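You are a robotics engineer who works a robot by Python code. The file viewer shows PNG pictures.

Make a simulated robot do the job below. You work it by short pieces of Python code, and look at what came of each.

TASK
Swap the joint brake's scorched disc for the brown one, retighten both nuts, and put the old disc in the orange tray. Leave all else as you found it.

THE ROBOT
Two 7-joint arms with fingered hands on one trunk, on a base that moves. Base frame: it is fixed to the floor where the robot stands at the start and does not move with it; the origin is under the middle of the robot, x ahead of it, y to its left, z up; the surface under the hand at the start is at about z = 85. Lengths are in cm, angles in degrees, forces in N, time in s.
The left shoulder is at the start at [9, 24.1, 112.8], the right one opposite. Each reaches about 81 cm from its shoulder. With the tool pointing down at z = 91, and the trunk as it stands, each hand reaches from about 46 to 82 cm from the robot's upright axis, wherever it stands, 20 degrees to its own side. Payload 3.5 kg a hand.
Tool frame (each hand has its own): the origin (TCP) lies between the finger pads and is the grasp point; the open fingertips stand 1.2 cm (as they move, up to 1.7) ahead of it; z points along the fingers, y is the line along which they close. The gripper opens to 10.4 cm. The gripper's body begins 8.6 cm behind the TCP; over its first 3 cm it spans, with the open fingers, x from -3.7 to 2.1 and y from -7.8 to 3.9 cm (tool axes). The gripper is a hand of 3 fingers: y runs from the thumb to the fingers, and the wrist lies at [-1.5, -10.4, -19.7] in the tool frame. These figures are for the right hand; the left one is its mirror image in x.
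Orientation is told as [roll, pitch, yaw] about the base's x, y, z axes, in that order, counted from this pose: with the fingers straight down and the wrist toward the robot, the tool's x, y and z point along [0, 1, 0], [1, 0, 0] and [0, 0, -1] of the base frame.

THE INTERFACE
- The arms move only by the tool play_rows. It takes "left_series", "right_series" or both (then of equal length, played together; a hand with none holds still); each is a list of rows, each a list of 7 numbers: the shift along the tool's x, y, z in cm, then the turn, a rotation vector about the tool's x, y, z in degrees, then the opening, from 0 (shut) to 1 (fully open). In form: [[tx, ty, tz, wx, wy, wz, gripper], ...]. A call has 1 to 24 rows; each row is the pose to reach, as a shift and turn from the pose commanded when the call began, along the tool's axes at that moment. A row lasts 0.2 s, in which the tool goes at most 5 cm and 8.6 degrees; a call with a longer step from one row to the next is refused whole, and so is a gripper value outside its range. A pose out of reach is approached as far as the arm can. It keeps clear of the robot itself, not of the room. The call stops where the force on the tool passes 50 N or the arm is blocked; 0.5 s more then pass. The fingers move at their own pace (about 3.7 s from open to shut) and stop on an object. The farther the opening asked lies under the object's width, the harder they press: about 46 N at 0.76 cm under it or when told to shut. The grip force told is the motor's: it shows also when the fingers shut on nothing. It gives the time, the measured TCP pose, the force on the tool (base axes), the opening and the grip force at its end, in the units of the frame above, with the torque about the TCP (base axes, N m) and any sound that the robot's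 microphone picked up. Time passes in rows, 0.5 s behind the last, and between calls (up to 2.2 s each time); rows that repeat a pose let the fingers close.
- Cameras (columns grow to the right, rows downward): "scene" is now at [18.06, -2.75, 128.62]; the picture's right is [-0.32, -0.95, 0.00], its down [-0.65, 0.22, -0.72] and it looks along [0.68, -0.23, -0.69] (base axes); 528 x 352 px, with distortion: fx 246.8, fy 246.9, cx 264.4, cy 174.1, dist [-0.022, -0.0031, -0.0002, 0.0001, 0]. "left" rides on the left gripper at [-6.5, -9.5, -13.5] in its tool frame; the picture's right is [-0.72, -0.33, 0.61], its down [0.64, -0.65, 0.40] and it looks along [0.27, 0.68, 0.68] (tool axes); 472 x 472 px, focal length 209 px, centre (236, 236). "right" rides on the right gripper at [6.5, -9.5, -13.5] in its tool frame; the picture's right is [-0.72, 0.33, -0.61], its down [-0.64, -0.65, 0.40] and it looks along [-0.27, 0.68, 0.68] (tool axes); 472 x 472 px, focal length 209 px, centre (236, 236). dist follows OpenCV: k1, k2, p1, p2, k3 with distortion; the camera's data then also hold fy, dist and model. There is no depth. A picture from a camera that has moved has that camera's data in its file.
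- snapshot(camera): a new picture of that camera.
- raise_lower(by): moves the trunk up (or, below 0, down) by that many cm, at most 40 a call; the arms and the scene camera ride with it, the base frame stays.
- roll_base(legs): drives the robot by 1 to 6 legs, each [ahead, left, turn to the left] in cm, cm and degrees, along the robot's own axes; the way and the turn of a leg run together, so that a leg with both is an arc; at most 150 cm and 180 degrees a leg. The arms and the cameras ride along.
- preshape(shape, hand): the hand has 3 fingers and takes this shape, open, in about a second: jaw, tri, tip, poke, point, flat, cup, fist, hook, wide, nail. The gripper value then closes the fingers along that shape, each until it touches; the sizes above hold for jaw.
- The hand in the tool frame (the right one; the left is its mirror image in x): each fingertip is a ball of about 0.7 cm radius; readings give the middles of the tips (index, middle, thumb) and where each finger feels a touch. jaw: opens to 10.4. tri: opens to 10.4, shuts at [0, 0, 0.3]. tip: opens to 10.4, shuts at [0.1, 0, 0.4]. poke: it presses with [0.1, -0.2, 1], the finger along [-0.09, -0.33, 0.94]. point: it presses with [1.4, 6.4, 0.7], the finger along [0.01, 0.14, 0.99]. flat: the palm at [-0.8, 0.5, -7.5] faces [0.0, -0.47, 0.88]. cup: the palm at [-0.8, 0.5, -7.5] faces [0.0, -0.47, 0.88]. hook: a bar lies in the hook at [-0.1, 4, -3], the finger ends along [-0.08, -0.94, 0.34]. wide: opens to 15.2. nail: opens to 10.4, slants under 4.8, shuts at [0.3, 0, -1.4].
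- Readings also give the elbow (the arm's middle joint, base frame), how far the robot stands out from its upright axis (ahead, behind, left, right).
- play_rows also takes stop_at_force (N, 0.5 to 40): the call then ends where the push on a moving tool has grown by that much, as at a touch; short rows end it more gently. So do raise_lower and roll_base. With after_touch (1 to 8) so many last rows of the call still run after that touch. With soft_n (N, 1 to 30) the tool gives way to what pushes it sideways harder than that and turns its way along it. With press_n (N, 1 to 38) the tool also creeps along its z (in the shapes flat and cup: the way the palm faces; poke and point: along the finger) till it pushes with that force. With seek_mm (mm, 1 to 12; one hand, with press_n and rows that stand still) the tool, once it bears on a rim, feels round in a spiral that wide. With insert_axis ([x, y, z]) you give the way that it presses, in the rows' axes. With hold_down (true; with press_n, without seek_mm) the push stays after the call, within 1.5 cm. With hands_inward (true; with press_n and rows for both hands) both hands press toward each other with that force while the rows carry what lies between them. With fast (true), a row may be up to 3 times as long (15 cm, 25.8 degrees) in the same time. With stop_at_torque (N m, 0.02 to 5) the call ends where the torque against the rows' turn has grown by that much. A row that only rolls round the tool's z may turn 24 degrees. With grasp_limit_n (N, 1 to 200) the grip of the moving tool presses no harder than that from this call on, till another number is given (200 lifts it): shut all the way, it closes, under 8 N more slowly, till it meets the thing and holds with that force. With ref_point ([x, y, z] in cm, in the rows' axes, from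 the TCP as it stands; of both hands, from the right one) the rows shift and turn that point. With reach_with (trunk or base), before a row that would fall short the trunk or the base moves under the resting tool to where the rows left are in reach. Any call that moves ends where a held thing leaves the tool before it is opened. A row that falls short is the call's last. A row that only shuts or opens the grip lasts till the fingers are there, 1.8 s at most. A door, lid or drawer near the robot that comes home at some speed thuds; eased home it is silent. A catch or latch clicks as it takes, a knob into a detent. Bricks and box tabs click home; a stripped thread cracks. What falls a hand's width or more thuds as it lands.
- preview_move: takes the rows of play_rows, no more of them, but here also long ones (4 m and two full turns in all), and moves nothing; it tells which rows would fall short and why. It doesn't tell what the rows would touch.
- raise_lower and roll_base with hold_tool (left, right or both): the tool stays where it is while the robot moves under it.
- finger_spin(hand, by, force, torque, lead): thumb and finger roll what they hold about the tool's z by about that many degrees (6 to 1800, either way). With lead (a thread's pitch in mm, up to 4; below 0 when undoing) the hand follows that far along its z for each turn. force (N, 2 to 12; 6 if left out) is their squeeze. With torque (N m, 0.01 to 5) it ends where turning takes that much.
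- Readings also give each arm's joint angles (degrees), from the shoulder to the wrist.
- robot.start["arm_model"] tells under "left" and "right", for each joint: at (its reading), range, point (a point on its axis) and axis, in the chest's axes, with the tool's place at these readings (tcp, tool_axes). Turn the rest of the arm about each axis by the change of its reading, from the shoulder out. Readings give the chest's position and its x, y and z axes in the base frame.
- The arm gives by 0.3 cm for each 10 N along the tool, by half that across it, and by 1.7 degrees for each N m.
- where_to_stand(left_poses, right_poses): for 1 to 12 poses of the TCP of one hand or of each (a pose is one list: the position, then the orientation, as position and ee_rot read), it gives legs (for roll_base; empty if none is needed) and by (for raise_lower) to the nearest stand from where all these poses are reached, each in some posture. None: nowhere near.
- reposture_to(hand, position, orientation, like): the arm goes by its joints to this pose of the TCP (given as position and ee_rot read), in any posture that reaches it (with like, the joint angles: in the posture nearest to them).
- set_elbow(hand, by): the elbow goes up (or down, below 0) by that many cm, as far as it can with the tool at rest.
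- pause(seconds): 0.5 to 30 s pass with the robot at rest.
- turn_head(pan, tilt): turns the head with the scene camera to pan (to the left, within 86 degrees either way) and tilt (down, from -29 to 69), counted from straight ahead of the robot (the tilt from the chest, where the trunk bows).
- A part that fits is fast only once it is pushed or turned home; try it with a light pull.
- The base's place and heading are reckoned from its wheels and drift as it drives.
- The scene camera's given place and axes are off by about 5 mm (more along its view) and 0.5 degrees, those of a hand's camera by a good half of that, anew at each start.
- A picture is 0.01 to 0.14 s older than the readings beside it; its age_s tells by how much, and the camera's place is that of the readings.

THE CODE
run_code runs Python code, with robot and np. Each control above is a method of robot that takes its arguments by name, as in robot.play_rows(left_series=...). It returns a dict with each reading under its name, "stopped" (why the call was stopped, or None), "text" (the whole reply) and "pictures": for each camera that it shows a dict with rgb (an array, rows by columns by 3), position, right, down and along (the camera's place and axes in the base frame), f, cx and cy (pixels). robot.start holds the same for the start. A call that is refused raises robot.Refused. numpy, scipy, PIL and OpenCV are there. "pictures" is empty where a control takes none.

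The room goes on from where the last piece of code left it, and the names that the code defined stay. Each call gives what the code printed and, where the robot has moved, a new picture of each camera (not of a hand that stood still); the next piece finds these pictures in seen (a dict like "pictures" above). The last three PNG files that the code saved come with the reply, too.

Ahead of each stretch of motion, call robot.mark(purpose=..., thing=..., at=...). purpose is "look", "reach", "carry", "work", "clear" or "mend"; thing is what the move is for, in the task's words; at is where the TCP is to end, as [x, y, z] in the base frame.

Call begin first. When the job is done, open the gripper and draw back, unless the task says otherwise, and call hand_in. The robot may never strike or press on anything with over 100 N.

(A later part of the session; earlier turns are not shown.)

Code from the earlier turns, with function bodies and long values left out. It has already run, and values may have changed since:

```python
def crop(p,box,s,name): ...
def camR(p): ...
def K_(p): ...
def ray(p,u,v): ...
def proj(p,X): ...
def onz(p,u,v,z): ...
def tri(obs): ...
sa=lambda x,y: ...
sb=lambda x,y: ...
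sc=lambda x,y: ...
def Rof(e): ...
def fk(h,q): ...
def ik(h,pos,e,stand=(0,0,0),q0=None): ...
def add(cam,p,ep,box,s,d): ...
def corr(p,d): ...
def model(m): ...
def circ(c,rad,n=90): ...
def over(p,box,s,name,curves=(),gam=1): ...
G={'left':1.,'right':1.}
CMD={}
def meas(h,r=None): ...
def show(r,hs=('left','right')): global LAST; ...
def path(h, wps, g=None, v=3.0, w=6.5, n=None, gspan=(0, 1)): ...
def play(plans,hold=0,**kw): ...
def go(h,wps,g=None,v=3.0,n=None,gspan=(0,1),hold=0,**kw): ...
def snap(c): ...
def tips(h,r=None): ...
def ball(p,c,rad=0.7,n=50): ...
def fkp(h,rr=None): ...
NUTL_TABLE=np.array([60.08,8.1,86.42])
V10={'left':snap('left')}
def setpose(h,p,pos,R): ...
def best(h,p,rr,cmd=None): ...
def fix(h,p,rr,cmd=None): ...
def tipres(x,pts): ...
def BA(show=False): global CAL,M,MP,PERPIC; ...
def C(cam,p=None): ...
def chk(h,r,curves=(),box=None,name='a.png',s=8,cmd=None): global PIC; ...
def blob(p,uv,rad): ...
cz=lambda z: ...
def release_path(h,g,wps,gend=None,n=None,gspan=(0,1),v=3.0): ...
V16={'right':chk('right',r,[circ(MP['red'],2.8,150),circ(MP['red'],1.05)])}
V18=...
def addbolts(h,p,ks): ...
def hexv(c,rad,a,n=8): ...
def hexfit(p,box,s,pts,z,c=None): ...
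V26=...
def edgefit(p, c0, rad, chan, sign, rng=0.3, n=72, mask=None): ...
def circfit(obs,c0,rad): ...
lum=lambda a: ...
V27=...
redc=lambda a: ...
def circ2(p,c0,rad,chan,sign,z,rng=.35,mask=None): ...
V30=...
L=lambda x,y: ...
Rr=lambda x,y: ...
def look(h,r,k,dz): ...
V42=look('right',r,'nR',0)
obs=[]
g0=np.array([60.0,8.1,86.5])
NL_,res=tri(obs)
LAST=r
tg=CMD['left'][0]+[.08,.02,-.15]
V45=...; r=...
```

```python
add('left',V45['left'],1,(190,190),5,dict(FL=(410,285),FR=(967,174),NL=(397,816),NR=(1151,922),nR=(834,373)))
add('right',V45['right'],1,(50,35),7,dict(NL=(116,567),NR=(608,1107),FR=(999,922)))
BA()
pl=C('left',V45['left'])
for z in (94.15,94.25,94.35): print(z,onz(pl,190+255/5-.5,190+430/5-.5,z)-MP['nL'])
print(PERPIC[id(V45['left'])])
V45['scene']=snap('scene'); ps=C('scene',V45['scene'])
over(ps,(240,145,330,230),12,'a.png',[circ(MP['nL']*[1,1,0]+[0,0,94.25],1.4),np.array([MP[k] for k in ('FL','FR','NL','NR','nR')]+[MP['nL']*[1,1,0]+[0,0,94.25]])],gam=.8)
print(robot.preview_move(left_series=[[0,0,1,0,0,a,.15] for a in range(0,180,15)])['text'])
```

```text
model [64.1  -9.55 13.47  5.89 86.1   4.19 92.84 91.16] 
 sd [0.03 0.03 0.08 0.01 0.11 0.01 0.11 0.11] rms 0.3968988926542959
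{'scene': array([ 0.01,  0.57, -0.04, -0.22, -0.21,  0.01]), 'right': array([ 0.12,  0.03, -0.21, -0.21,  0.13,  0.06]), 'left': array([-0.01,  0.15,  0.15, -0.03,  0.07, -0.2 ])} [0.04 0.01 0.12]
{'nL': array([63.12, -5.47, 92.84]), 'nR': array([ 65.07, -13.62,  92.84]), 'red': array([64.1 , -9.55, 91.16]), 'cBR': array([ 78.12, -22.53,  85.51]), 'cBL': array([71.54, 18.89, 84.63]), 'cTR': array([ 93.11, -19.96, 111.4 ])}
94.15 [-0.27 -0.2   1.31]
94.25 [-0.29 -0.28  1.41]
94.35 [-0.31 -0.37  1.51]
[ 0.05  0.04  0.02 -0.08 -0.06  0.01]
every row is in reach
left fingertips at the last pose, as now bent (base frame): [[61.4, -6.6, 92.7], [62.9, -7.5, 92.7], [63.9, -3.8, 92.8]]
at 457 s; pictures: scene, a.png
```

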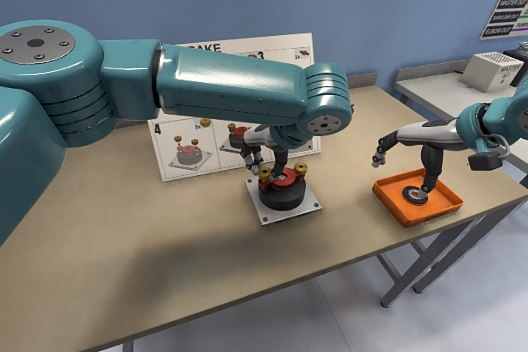

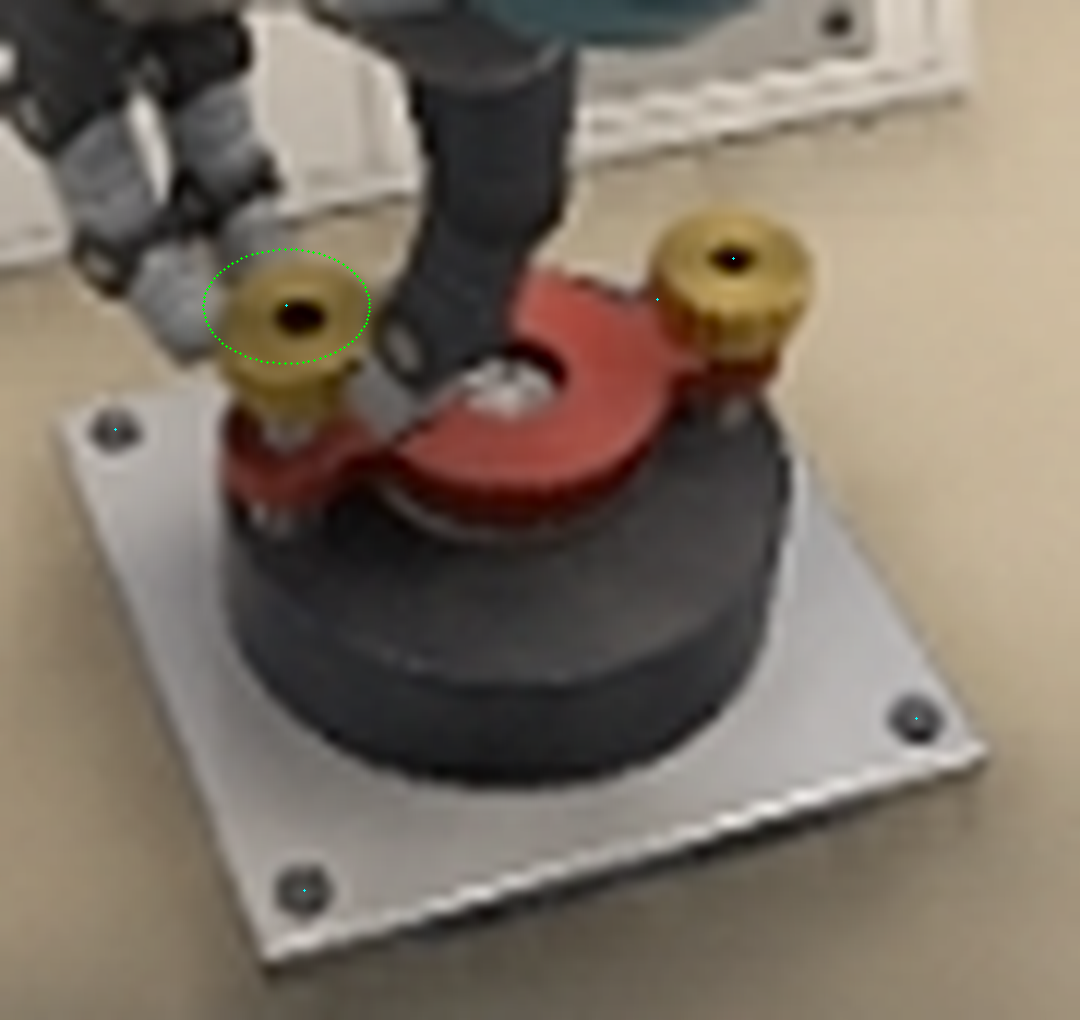

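```python
e,res=tri([(ps,240+301/12-.5,145+316/12-.5),(pl,190+255/5-.5,190+430/5-.5)]); print(e,res,e-MP['nL'])
d=(MP['nL']-e)*[1,1,0]; assert np.linalg.norm(d)<.5
t0=CMD['left'][0]+d
r=go('left',[(t0+[0,0,-.15],[0,0,45]),(t0+[0,0,-1.3],[0,0,45])],n=9,stop_at_force=2.5)
OBSCAM=dict(C('right',V45['right']))
V46=look('left',r,'nL',.5); R46=r
def scn(name='b.png'):
    p=C('scene',snap('scene')); over(p,(240,145,330,230),12,name,[circ(MP['nL'],1.4),np.array([MP[k] for k in ('FL','FR','NL','NR','nR','nL')]+[MP['nL']+[0,0,.5]])],gam=.8)
scn()
```

```text
[62.85 -5.7  94.22] [array([0.1, 0.1]), array([-0.2, -0.2])] [-0.27 -0.23  1.38]
t 458.7 stopped: stopped in row 8 (left hand): the force on the tool changed by as much as was asked; the commanded pose now lies on the row's line, as far along as the tool got
left {'position': [63.15, -5.42, 93.15], 'ee_rot': [0.0, 0.0, 44.7], 'ft_force': [-0.5, -1.3, -1.2], 'moment': [-0.02, 0.03, 0.01], 'opening': 2.17, 'finger_force': 8.3, 'shape': 'tri', 'fingertips': [[-0.92, 1.75, 0.36], [0.91, 1.75, 0.44], [-0.17, -1.98, 0.28]], 'touch': [[-0.56, 1.11, 0.41], [0.66, 1.32, 0.39], [0.05, -1.41, 0.3]], 'joint angles': [111.6, 2.9, -103.7, 84.1, 75.3, -104.2, 133.1], "joints allow a turn about the tool's z of": [210.0, -60.0]}
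stopped in row 8 (left hand) : the force on the tool changed by as much as was asked; the commanded pose now lies on the row's line, as far along as the tool got
best [63.15 -5.41 93.16]
at 459 s; pictures: scene, left, a.png, c.png, b.png
```

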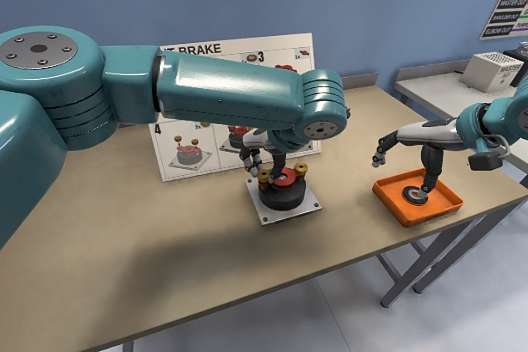

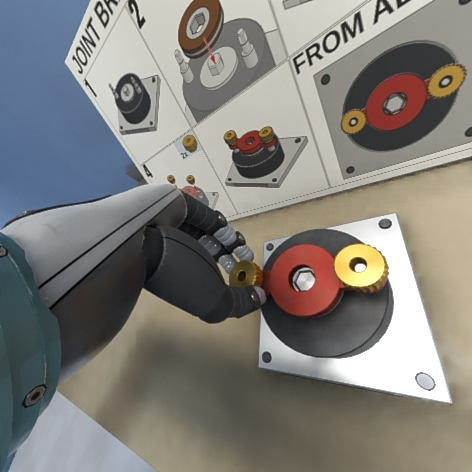

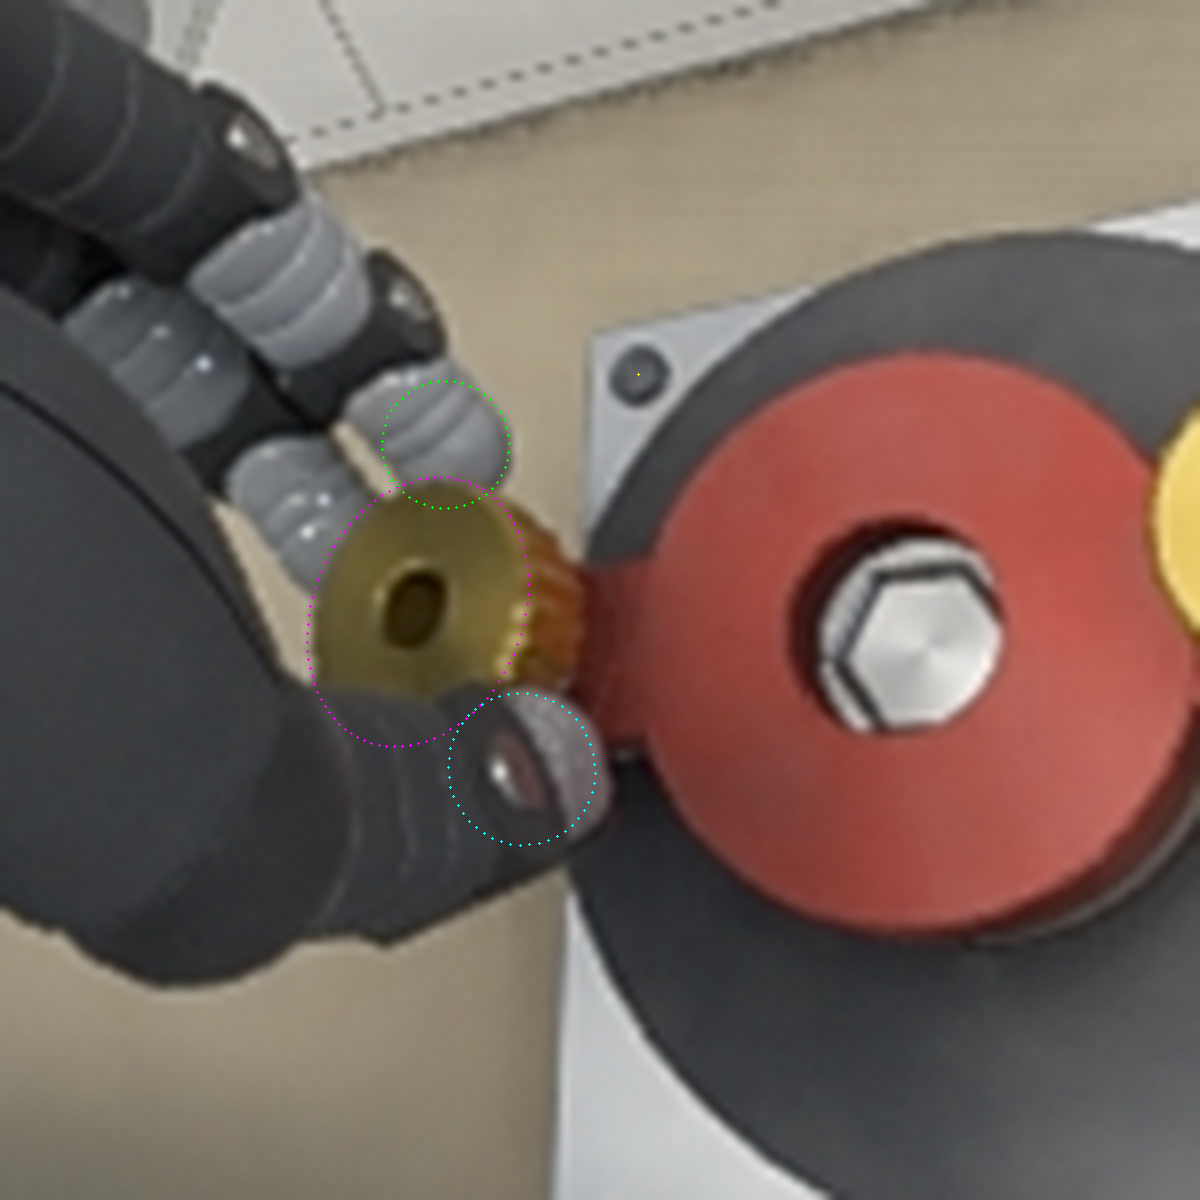

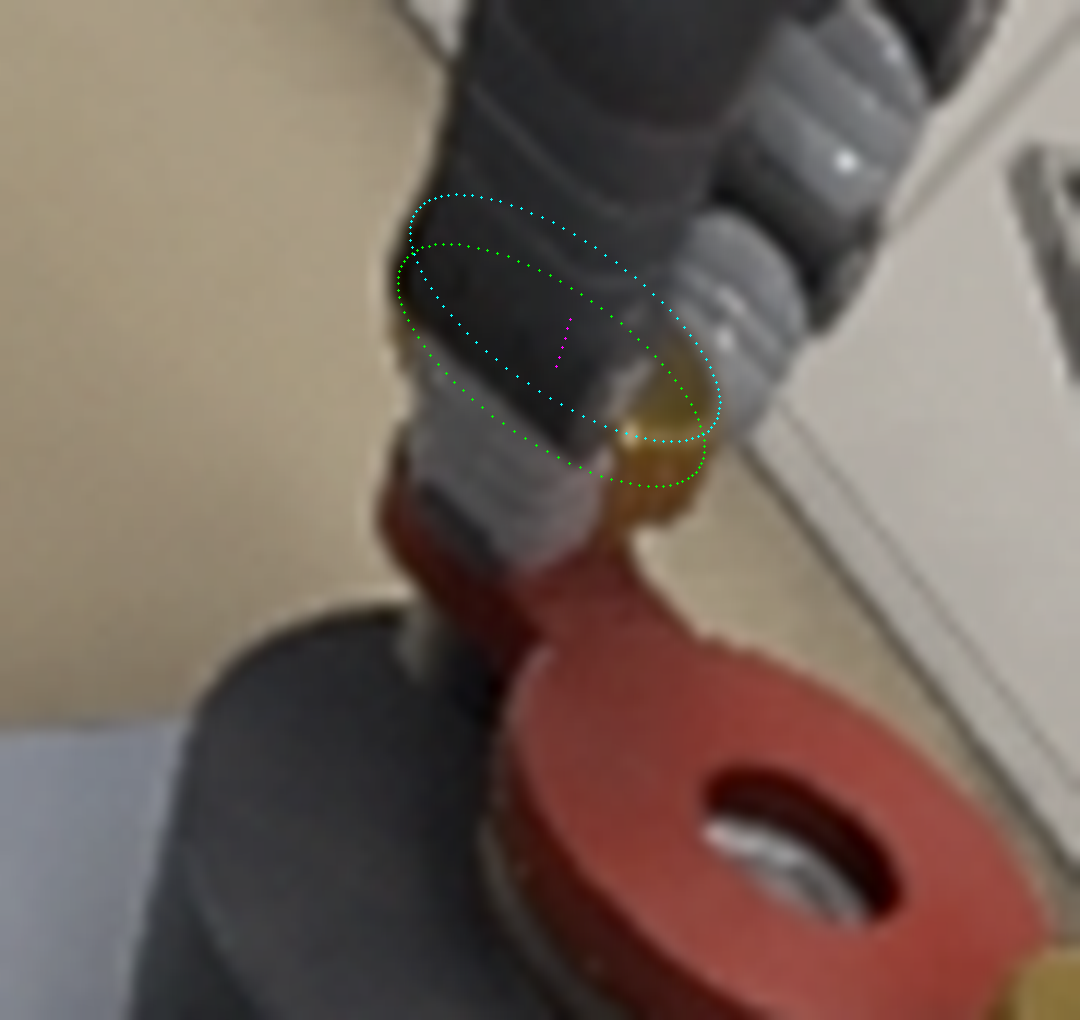

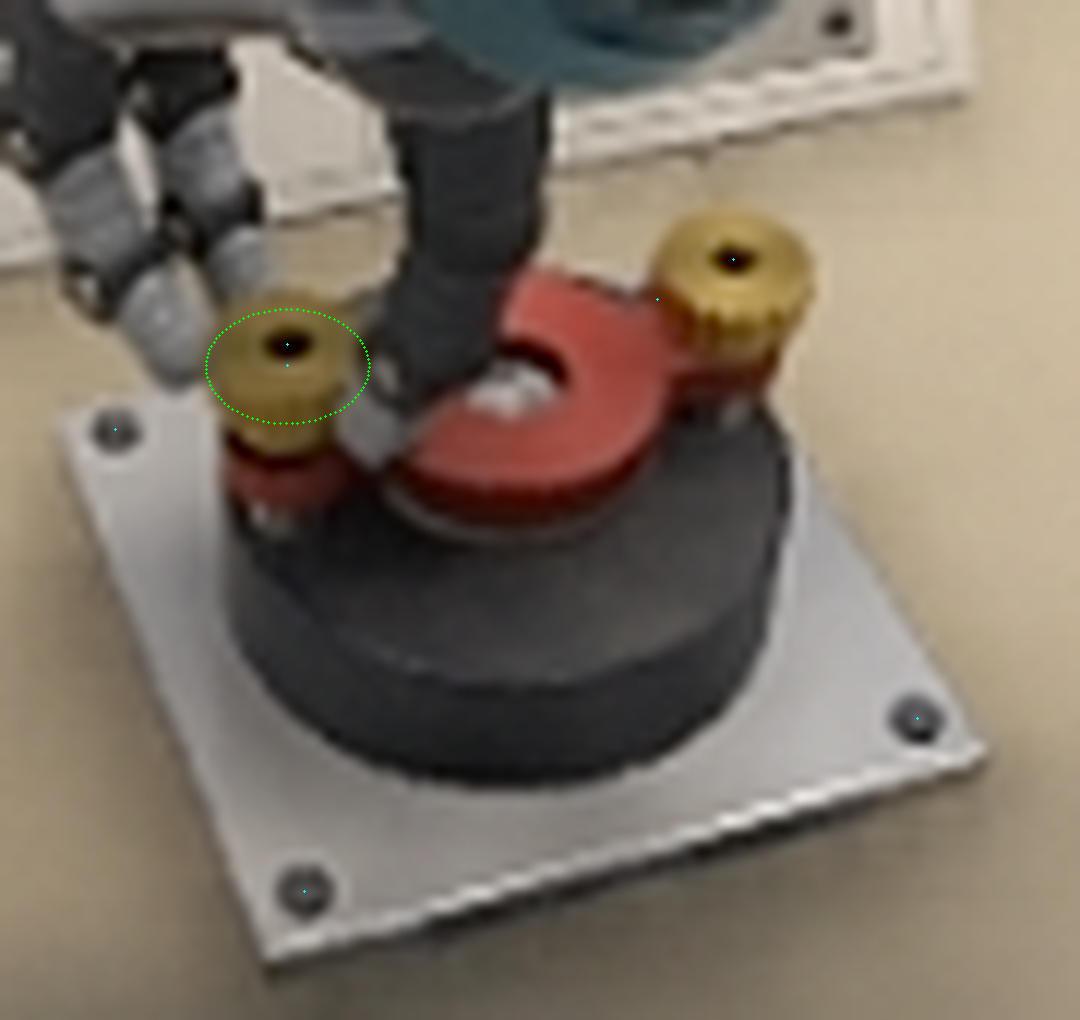

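```python
robot.mark(purpose='work',thing='left nut',at=[63.12,-5.47,92.6])
ANG=[6,18,34,52,70,88,106,122,136,146,150]
rows=[[0,0,0,0,0,a,.15] for a in [0]+ANG]
r=robot.play_rows(left_series=rows,press_n=2.5,stop_at_torque=.15,ref_point=[0,-.04,0]); show(r,['left'])
V47=look('left',r,'nL',.45); scn()
```

```text
t 461.6 stopped: None
left {'position': [63.1, -5.39, 93.06], 'ee_rot': [0.0, -0.2, -105.2], 'ft_force': [-2.8, 0.3, 2.7], 'moment': [0.01, 0.03, 0.02], 'opening': 2.21, 'finger_force': 8.0, 'shape': 'tri', 'fingertips': [[-0.91, 1.69, 0.51], [0.91, 1.75, 0.44], [-0.17, -1.98, 0.28]], 'touch': [[-0.59, 1.29, 0.4], [0.6, 1.32, 0.34], [-0.12, -1.44, 0.33]], 'joint angles': [99.0, 26.1, -87.4, 78.4, 114.8, -64.8, -48.6], "joints allow a turn about the tool's z of": [60.0, -220.0]}
best [63.1  -5.41 93.05]
at 462 s; pictures: scene, left, a.png, c.png, b.png
```

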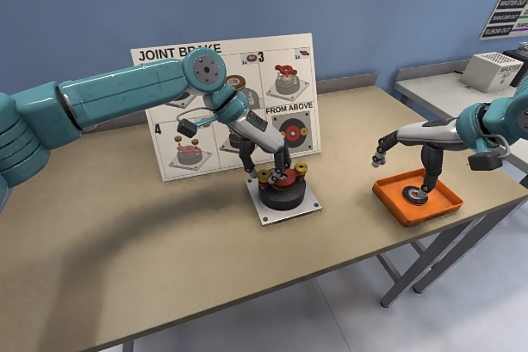

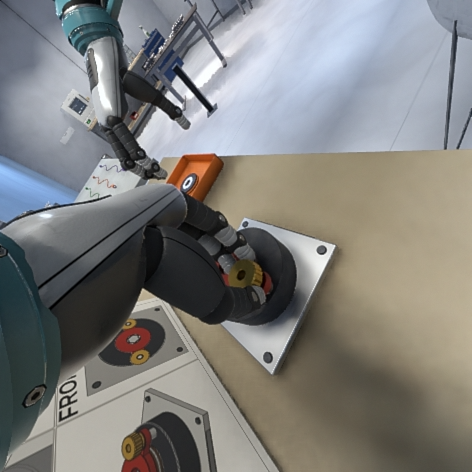

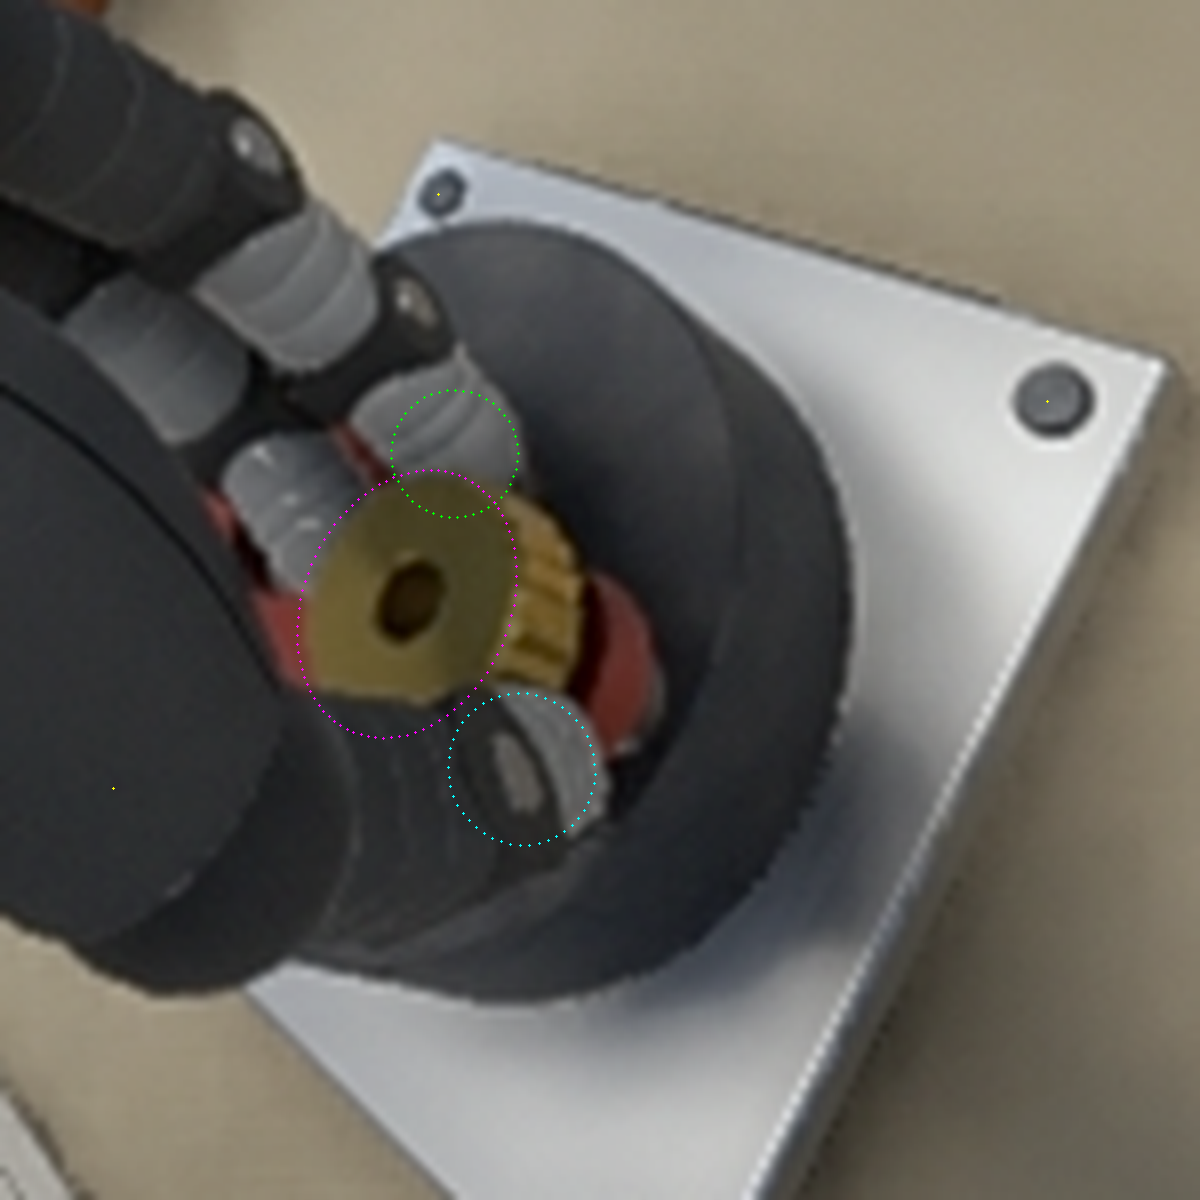

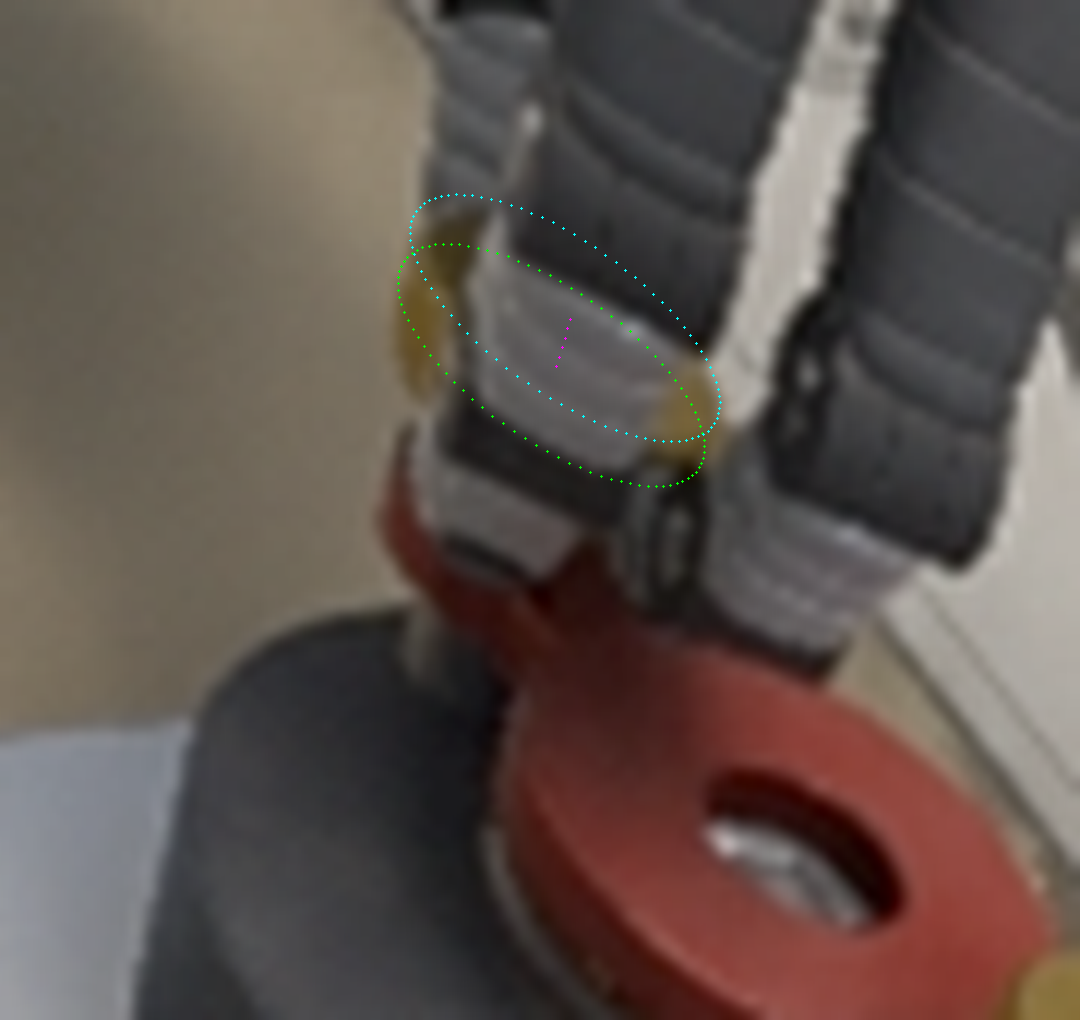

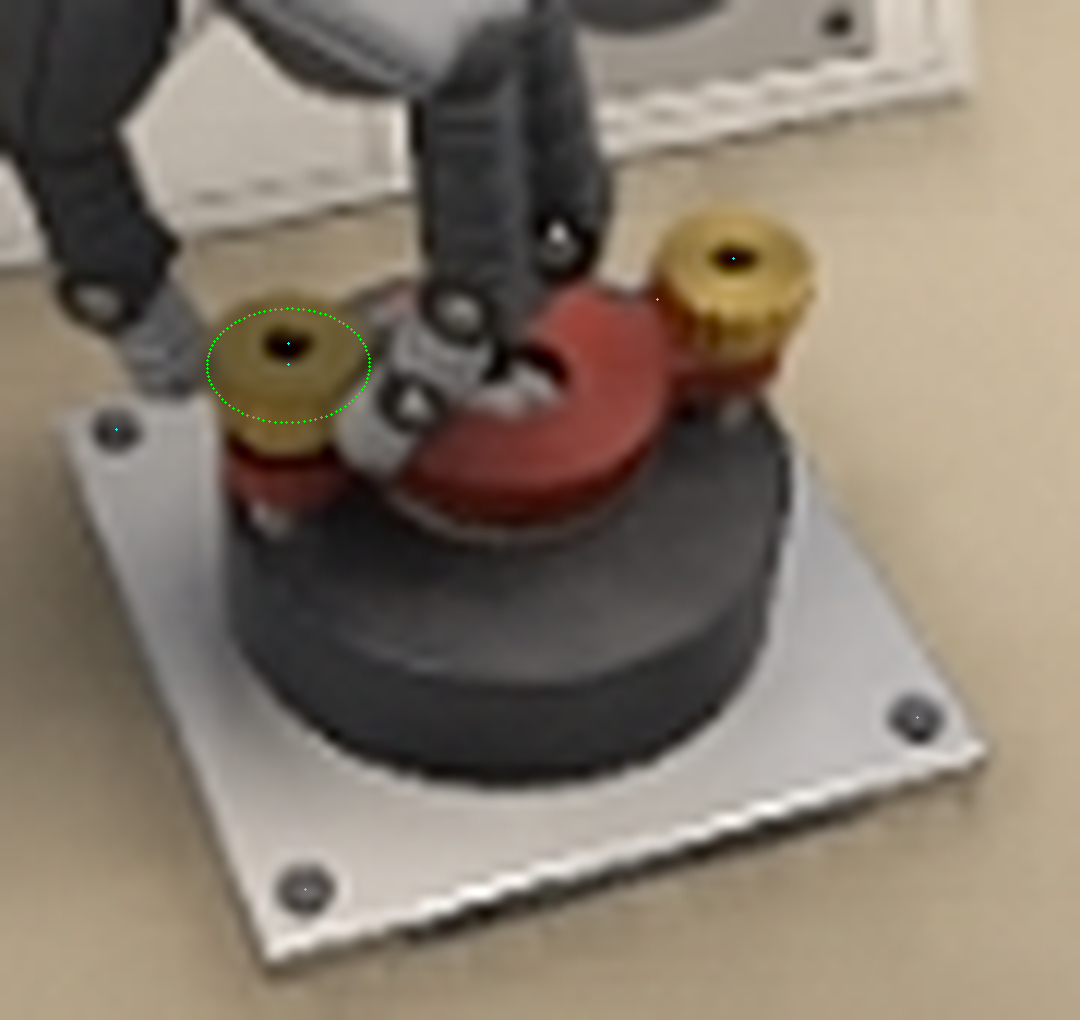

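```python
TOT=150
def cycle(lim=8,tq=.15):
    global TOT,LAST
    yaw=LAST['left_ee_rot'][2]; back=45-yaw
    fr=np.array([10,31,54,77,100,122,141,150])/150
    r=robot.play_rows(left_series=[[0,0,0,0,0,0,.42]]+[[0,0,0,0,0,-float(f*back),.42] for f in fr]); LAST=r
    if r['stopped']: show(r,['left']); return r
    pos,R=best('left',snap('left'),r)
    want=np.array([63.12,-5.45,max(92.6,93.13-.125*TOT/360)]); d=R.T@(want-pos)*.7
    if np.linalg.norm(d)<.05: d*=0
    d=[float(a) for a in d]
    rows=[d+[0,0,0,.15]]*2+[[d[0],d[1],d[2]+.15*a/360,0,0,a,.15] for a in ANG]
    r=robot.play_rows(left_series=rows,stop_at_torque=tq,grasp_limit_n=lim); LAST=r
    TOT+=45-r['left_ee_rot'][2]
    print(r['time'],'pos',pos,'tot',TOT,r['stopped'],r['left_position'],r['left_ee_rot'],'F',r['left_ft_force'],'M',r['left_moment'],r['left_opening'],r['left_finger_force'],r.get('left_touch'),r.get('sound'))
    return r
def okay(r): return not r['stopped'] and np.linalg.norm(r['left_ft_force'])<7 and r['left_opening']>1.9 and r['left_moment'][2]<.09 and all(t is not None for t in r.get('left_touch',[None]))
for i in range(3):
    r=cycle()
    if not okay(r): break
V48=look('left',r,'nL',.3); scn()
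```

```text
468.1 pos [63.17 -5.42 92.88] tot 299.9 None [63.12, -5.44, 92.88] [0.2, -0.2, -104.9] F [-1.9, 2.8, 0.6] M [0.02, 0.01, 0.0] 2.46 8.0 [[-0.56, 1.33, 0.39], [0.63, 1.24, 0.42], [-0.1, -1.32, 0.34]] None
475.1 pos [63.06 -5.51 93.  ] tot 449.79999999999995 None [63.22, -5.36, 92.94] [-0.1, -0.1, -104.9] F [-1.0, 2.8, 0.7] M [-0.01, 0.01, 0.02] 2.51 7.7 [[-0.57, 1.4, 0.39], [0.65, 1.42, 0.32], [0.0, -1.42, 0.32]] None
482.1 pos [63.23 -5.46 92.88] tot 599.9 None [63.15, -5.48, 92.84] [-0.3, -0.2, -105.1] F [-0.7, 0.6, 0.9] M [0.02, 0.0, 0.02] 2.35 8.0 [[-0.73, 1.33, 0.31], [0.58, 1.25, 0.43], [-0.1, -1.42, 0.35]] None
best [63.11 -5.42 92.88]
at 482 s; pictures: scene, a.png, c.png, b.png
```

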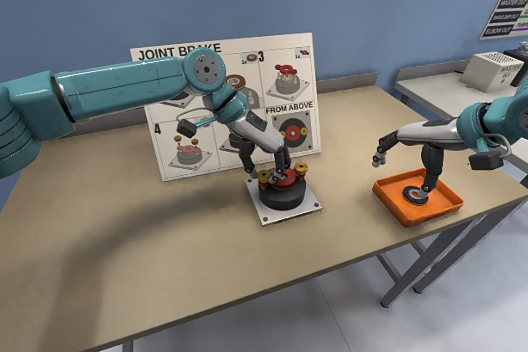

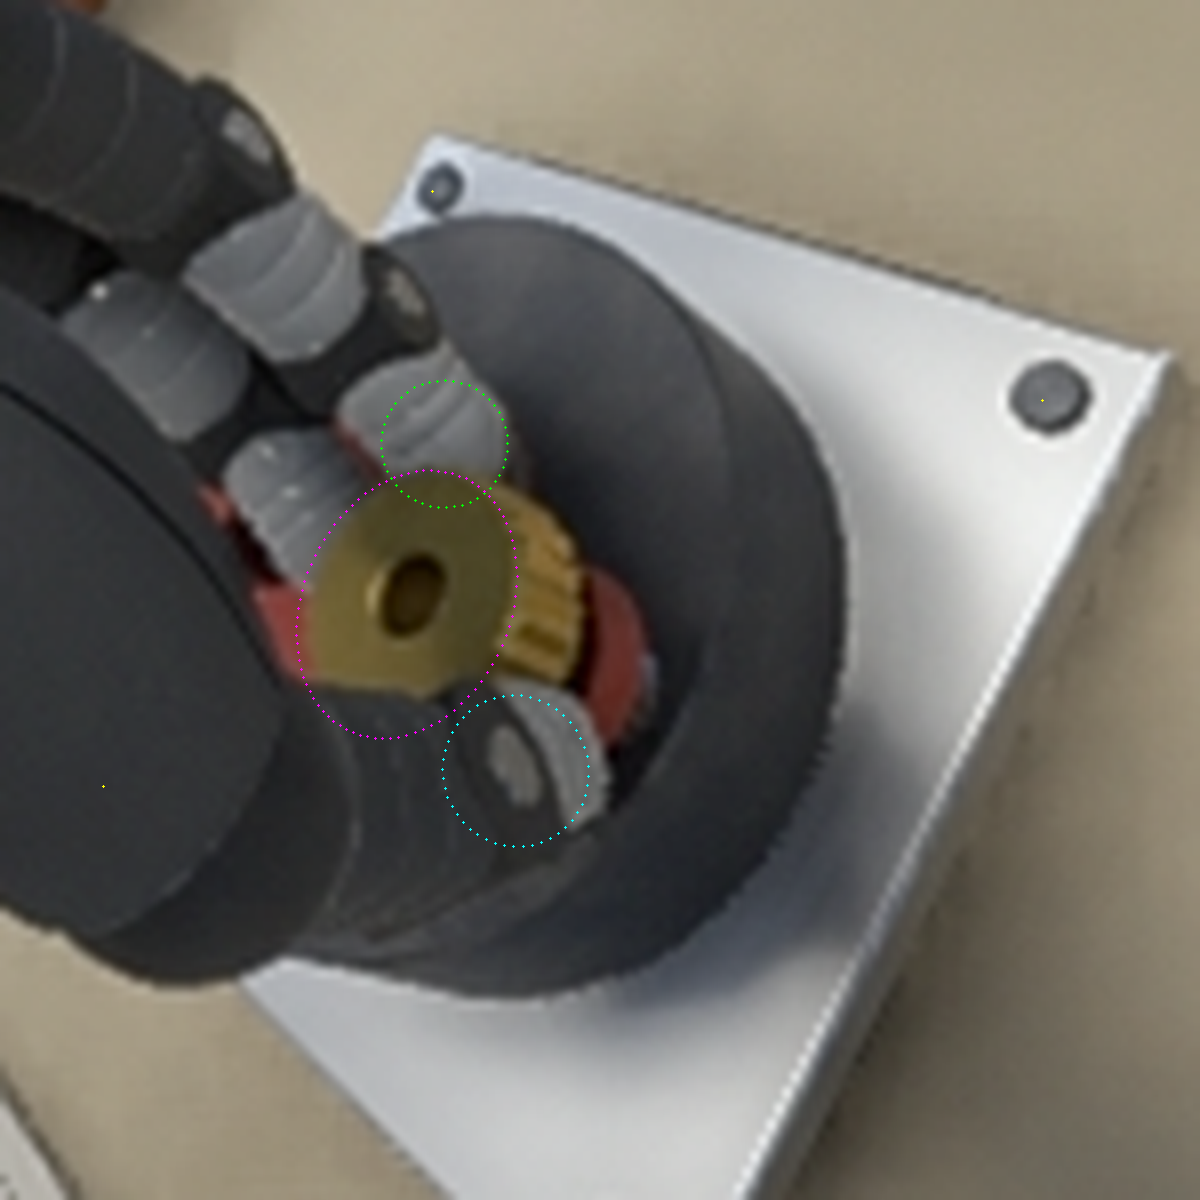

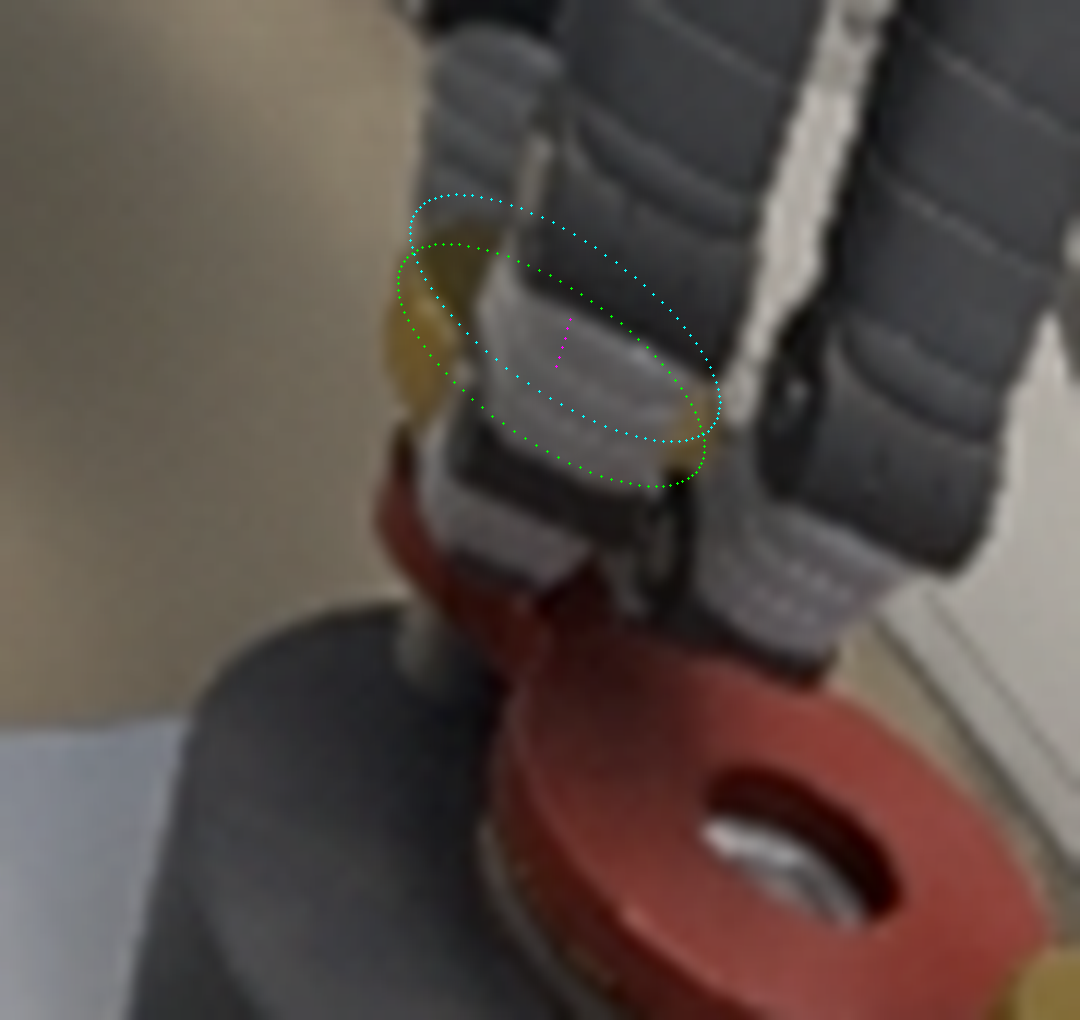

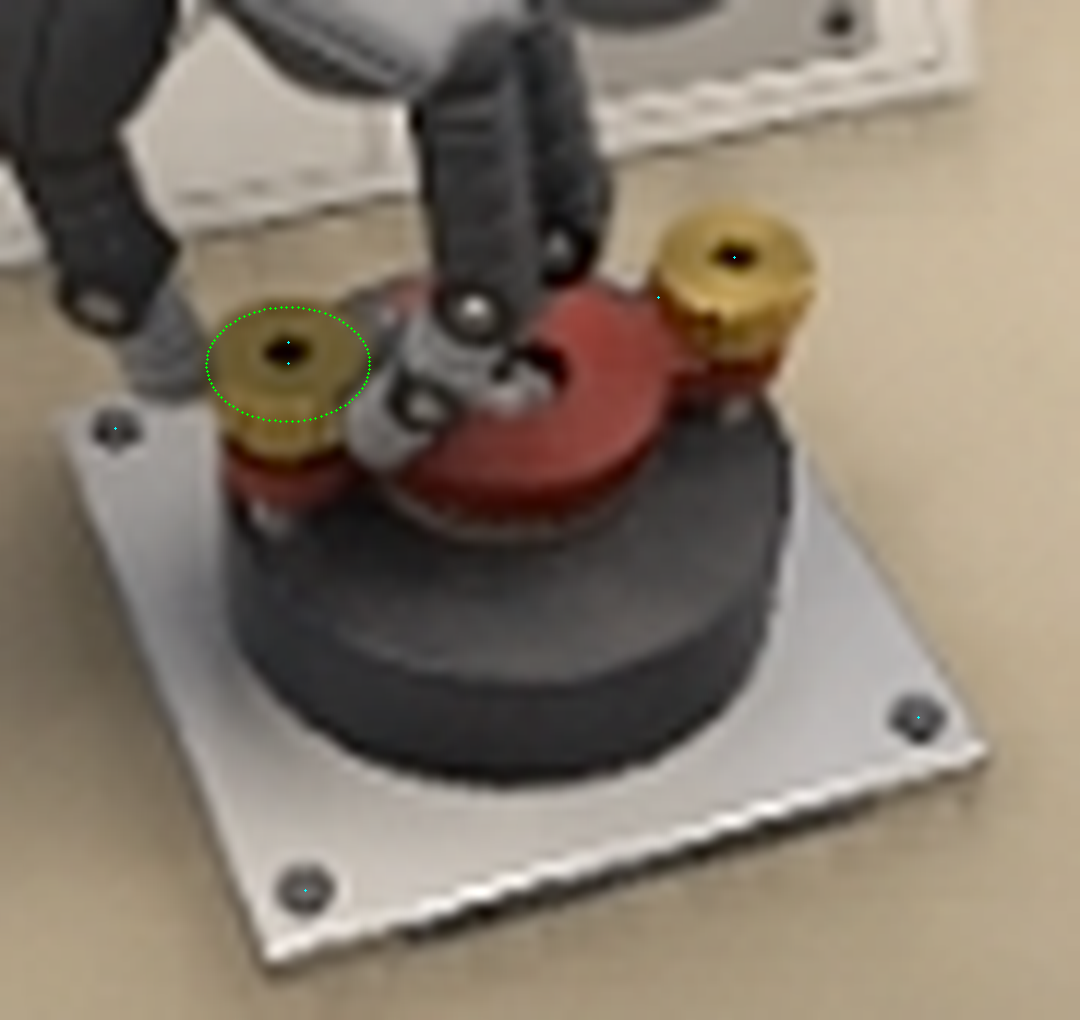

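```python
for i in range(8):
    r=cycle(lim=15 if TOT>1150 else 8,tq=.17 if TOT>1150 else .12)
    if not okay(r): break
show(r,['left'])
V49=look('left',r,'nL',0); scn()
```

```text
488.9 pos [63.08 -5.51 93.06] tot 750.0 None [63.2, -5.37, 92.82] [0.0, -0.4, -105.1] F [-0.3, 2.1, 0.1] M [-0.01, 0.0, 0.05] 2.6 7.3 [[-0.65, 1.43, 0.23], [0.66, 1.33, 0.33], [-0.13, -1.33, 0.31]] None
495.9 pos [63.27 -5.39 92.81] tot 899.9 None [63.0, -5.49, 92.8] [-0.2, -0.7, -104.9] F [1.7, 4.4, -0.5] M [0.0, 0.02, 0.02] 2.37 8.0 [[-0.51, 1.4, 0.38], [0.53, 1.36, 0.24], [0.01, -1.41, 0.37]] None
502.4 pos [62.97 -5.46 92.77] tot 1049.9 None [63.07, -5.32, 92.68] [0.1, -0.3, -105.0] F [0.1, 2.4, -1.0] M [0.04, -0.02, 0.05] 2.39 7.8 [[-0.74, 1.48, 0.41], [0.59, 1.38, 0.35], [-0.07, -1.25, 0.3]] None
509.6 pos [63.08 -5.51 92.78] tot 1199.8000000000002 None [63.13, -5.34, 92.77] [0.0, -0.1, -104.9] F [0.3, 0.2, -0.3] M [-0.03, 0.0, 0.03] 2.55 8.0 [[-0.63, 1.44, 0.47], [0.66, 1.41, 0.27], [0.02, -1.33, 0.16]] None
516.8 pos [63.21 -5.39 92.78] tot 1349.7000000000003 None [63.12, -5.53, 92.55] [-0.1, -0.3, -104.9] F [1.1, 0.0, 0.0] M [-0.03, 0.01, 0.06] 2.23 14.7 [[-0.7, 1.21, 0.4], [0.67, 1.28, 0.34], [0.02, -1.41, 0.23]] None
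524.6 pos [63.14 -5.37 92.56] tot 1499.7000000000003 None [63.21, -5.37, 92.58] [0.3, -0.6, -105.0] F [-1.4, 3.7, 0.5] M [0.01, 0.0, 0.04] 2.36 14.9 [[-0.58, 1.28, 0.32], [0.53, 1.43, 0.4], [0.04, -1.46, 0.31]] None
533.2 pos [63.09 -5.42 92.61] tot 1650.0000000000002 None [62.62, -5.69, 92.58] [-0.1, -0.2, -105.3] F [-12.6, 1.9, 0.7] M [-0.01, 0.01, 0.1] 1.57 2.2 [[-0.51, 0.7, 0.3], [0.77, 0.94, 0.43], [-0.82, -0.83, 0.12]] None
t 533.2 stopped: None
left {'position': [62.62, -5.69, 92.58], 'ee_rot': [-0.1, -0.2, -105.3], 'ft_force': [-12.6, 1.9, 0.7], 'moment': [-0.01, 0.01, 0.1], 'opening': 1.57, 'finger_force': 2.2, 'shape': 'tri', 'fingertips': [[-0.78, 1.22, 0.28], [0.81, 1.45, 0.42], [-1.22, -1.22, 0.1]], 'touch': [[-0.51, 0.7, 0.3], [0.77, 0.94, 0.43], [-0.82, -0.83, 0.12]], 'joint angles': [102.9, 26.1, -95.0, 79.4, 120.5, -59.9, -50.4], "joints allow a turn about the tool's z of": [60.0, -220.0]}
best [62.61 -5.7  92.51]
at 533 s; pictures: scene, left, a.png, c.png, b.png
```

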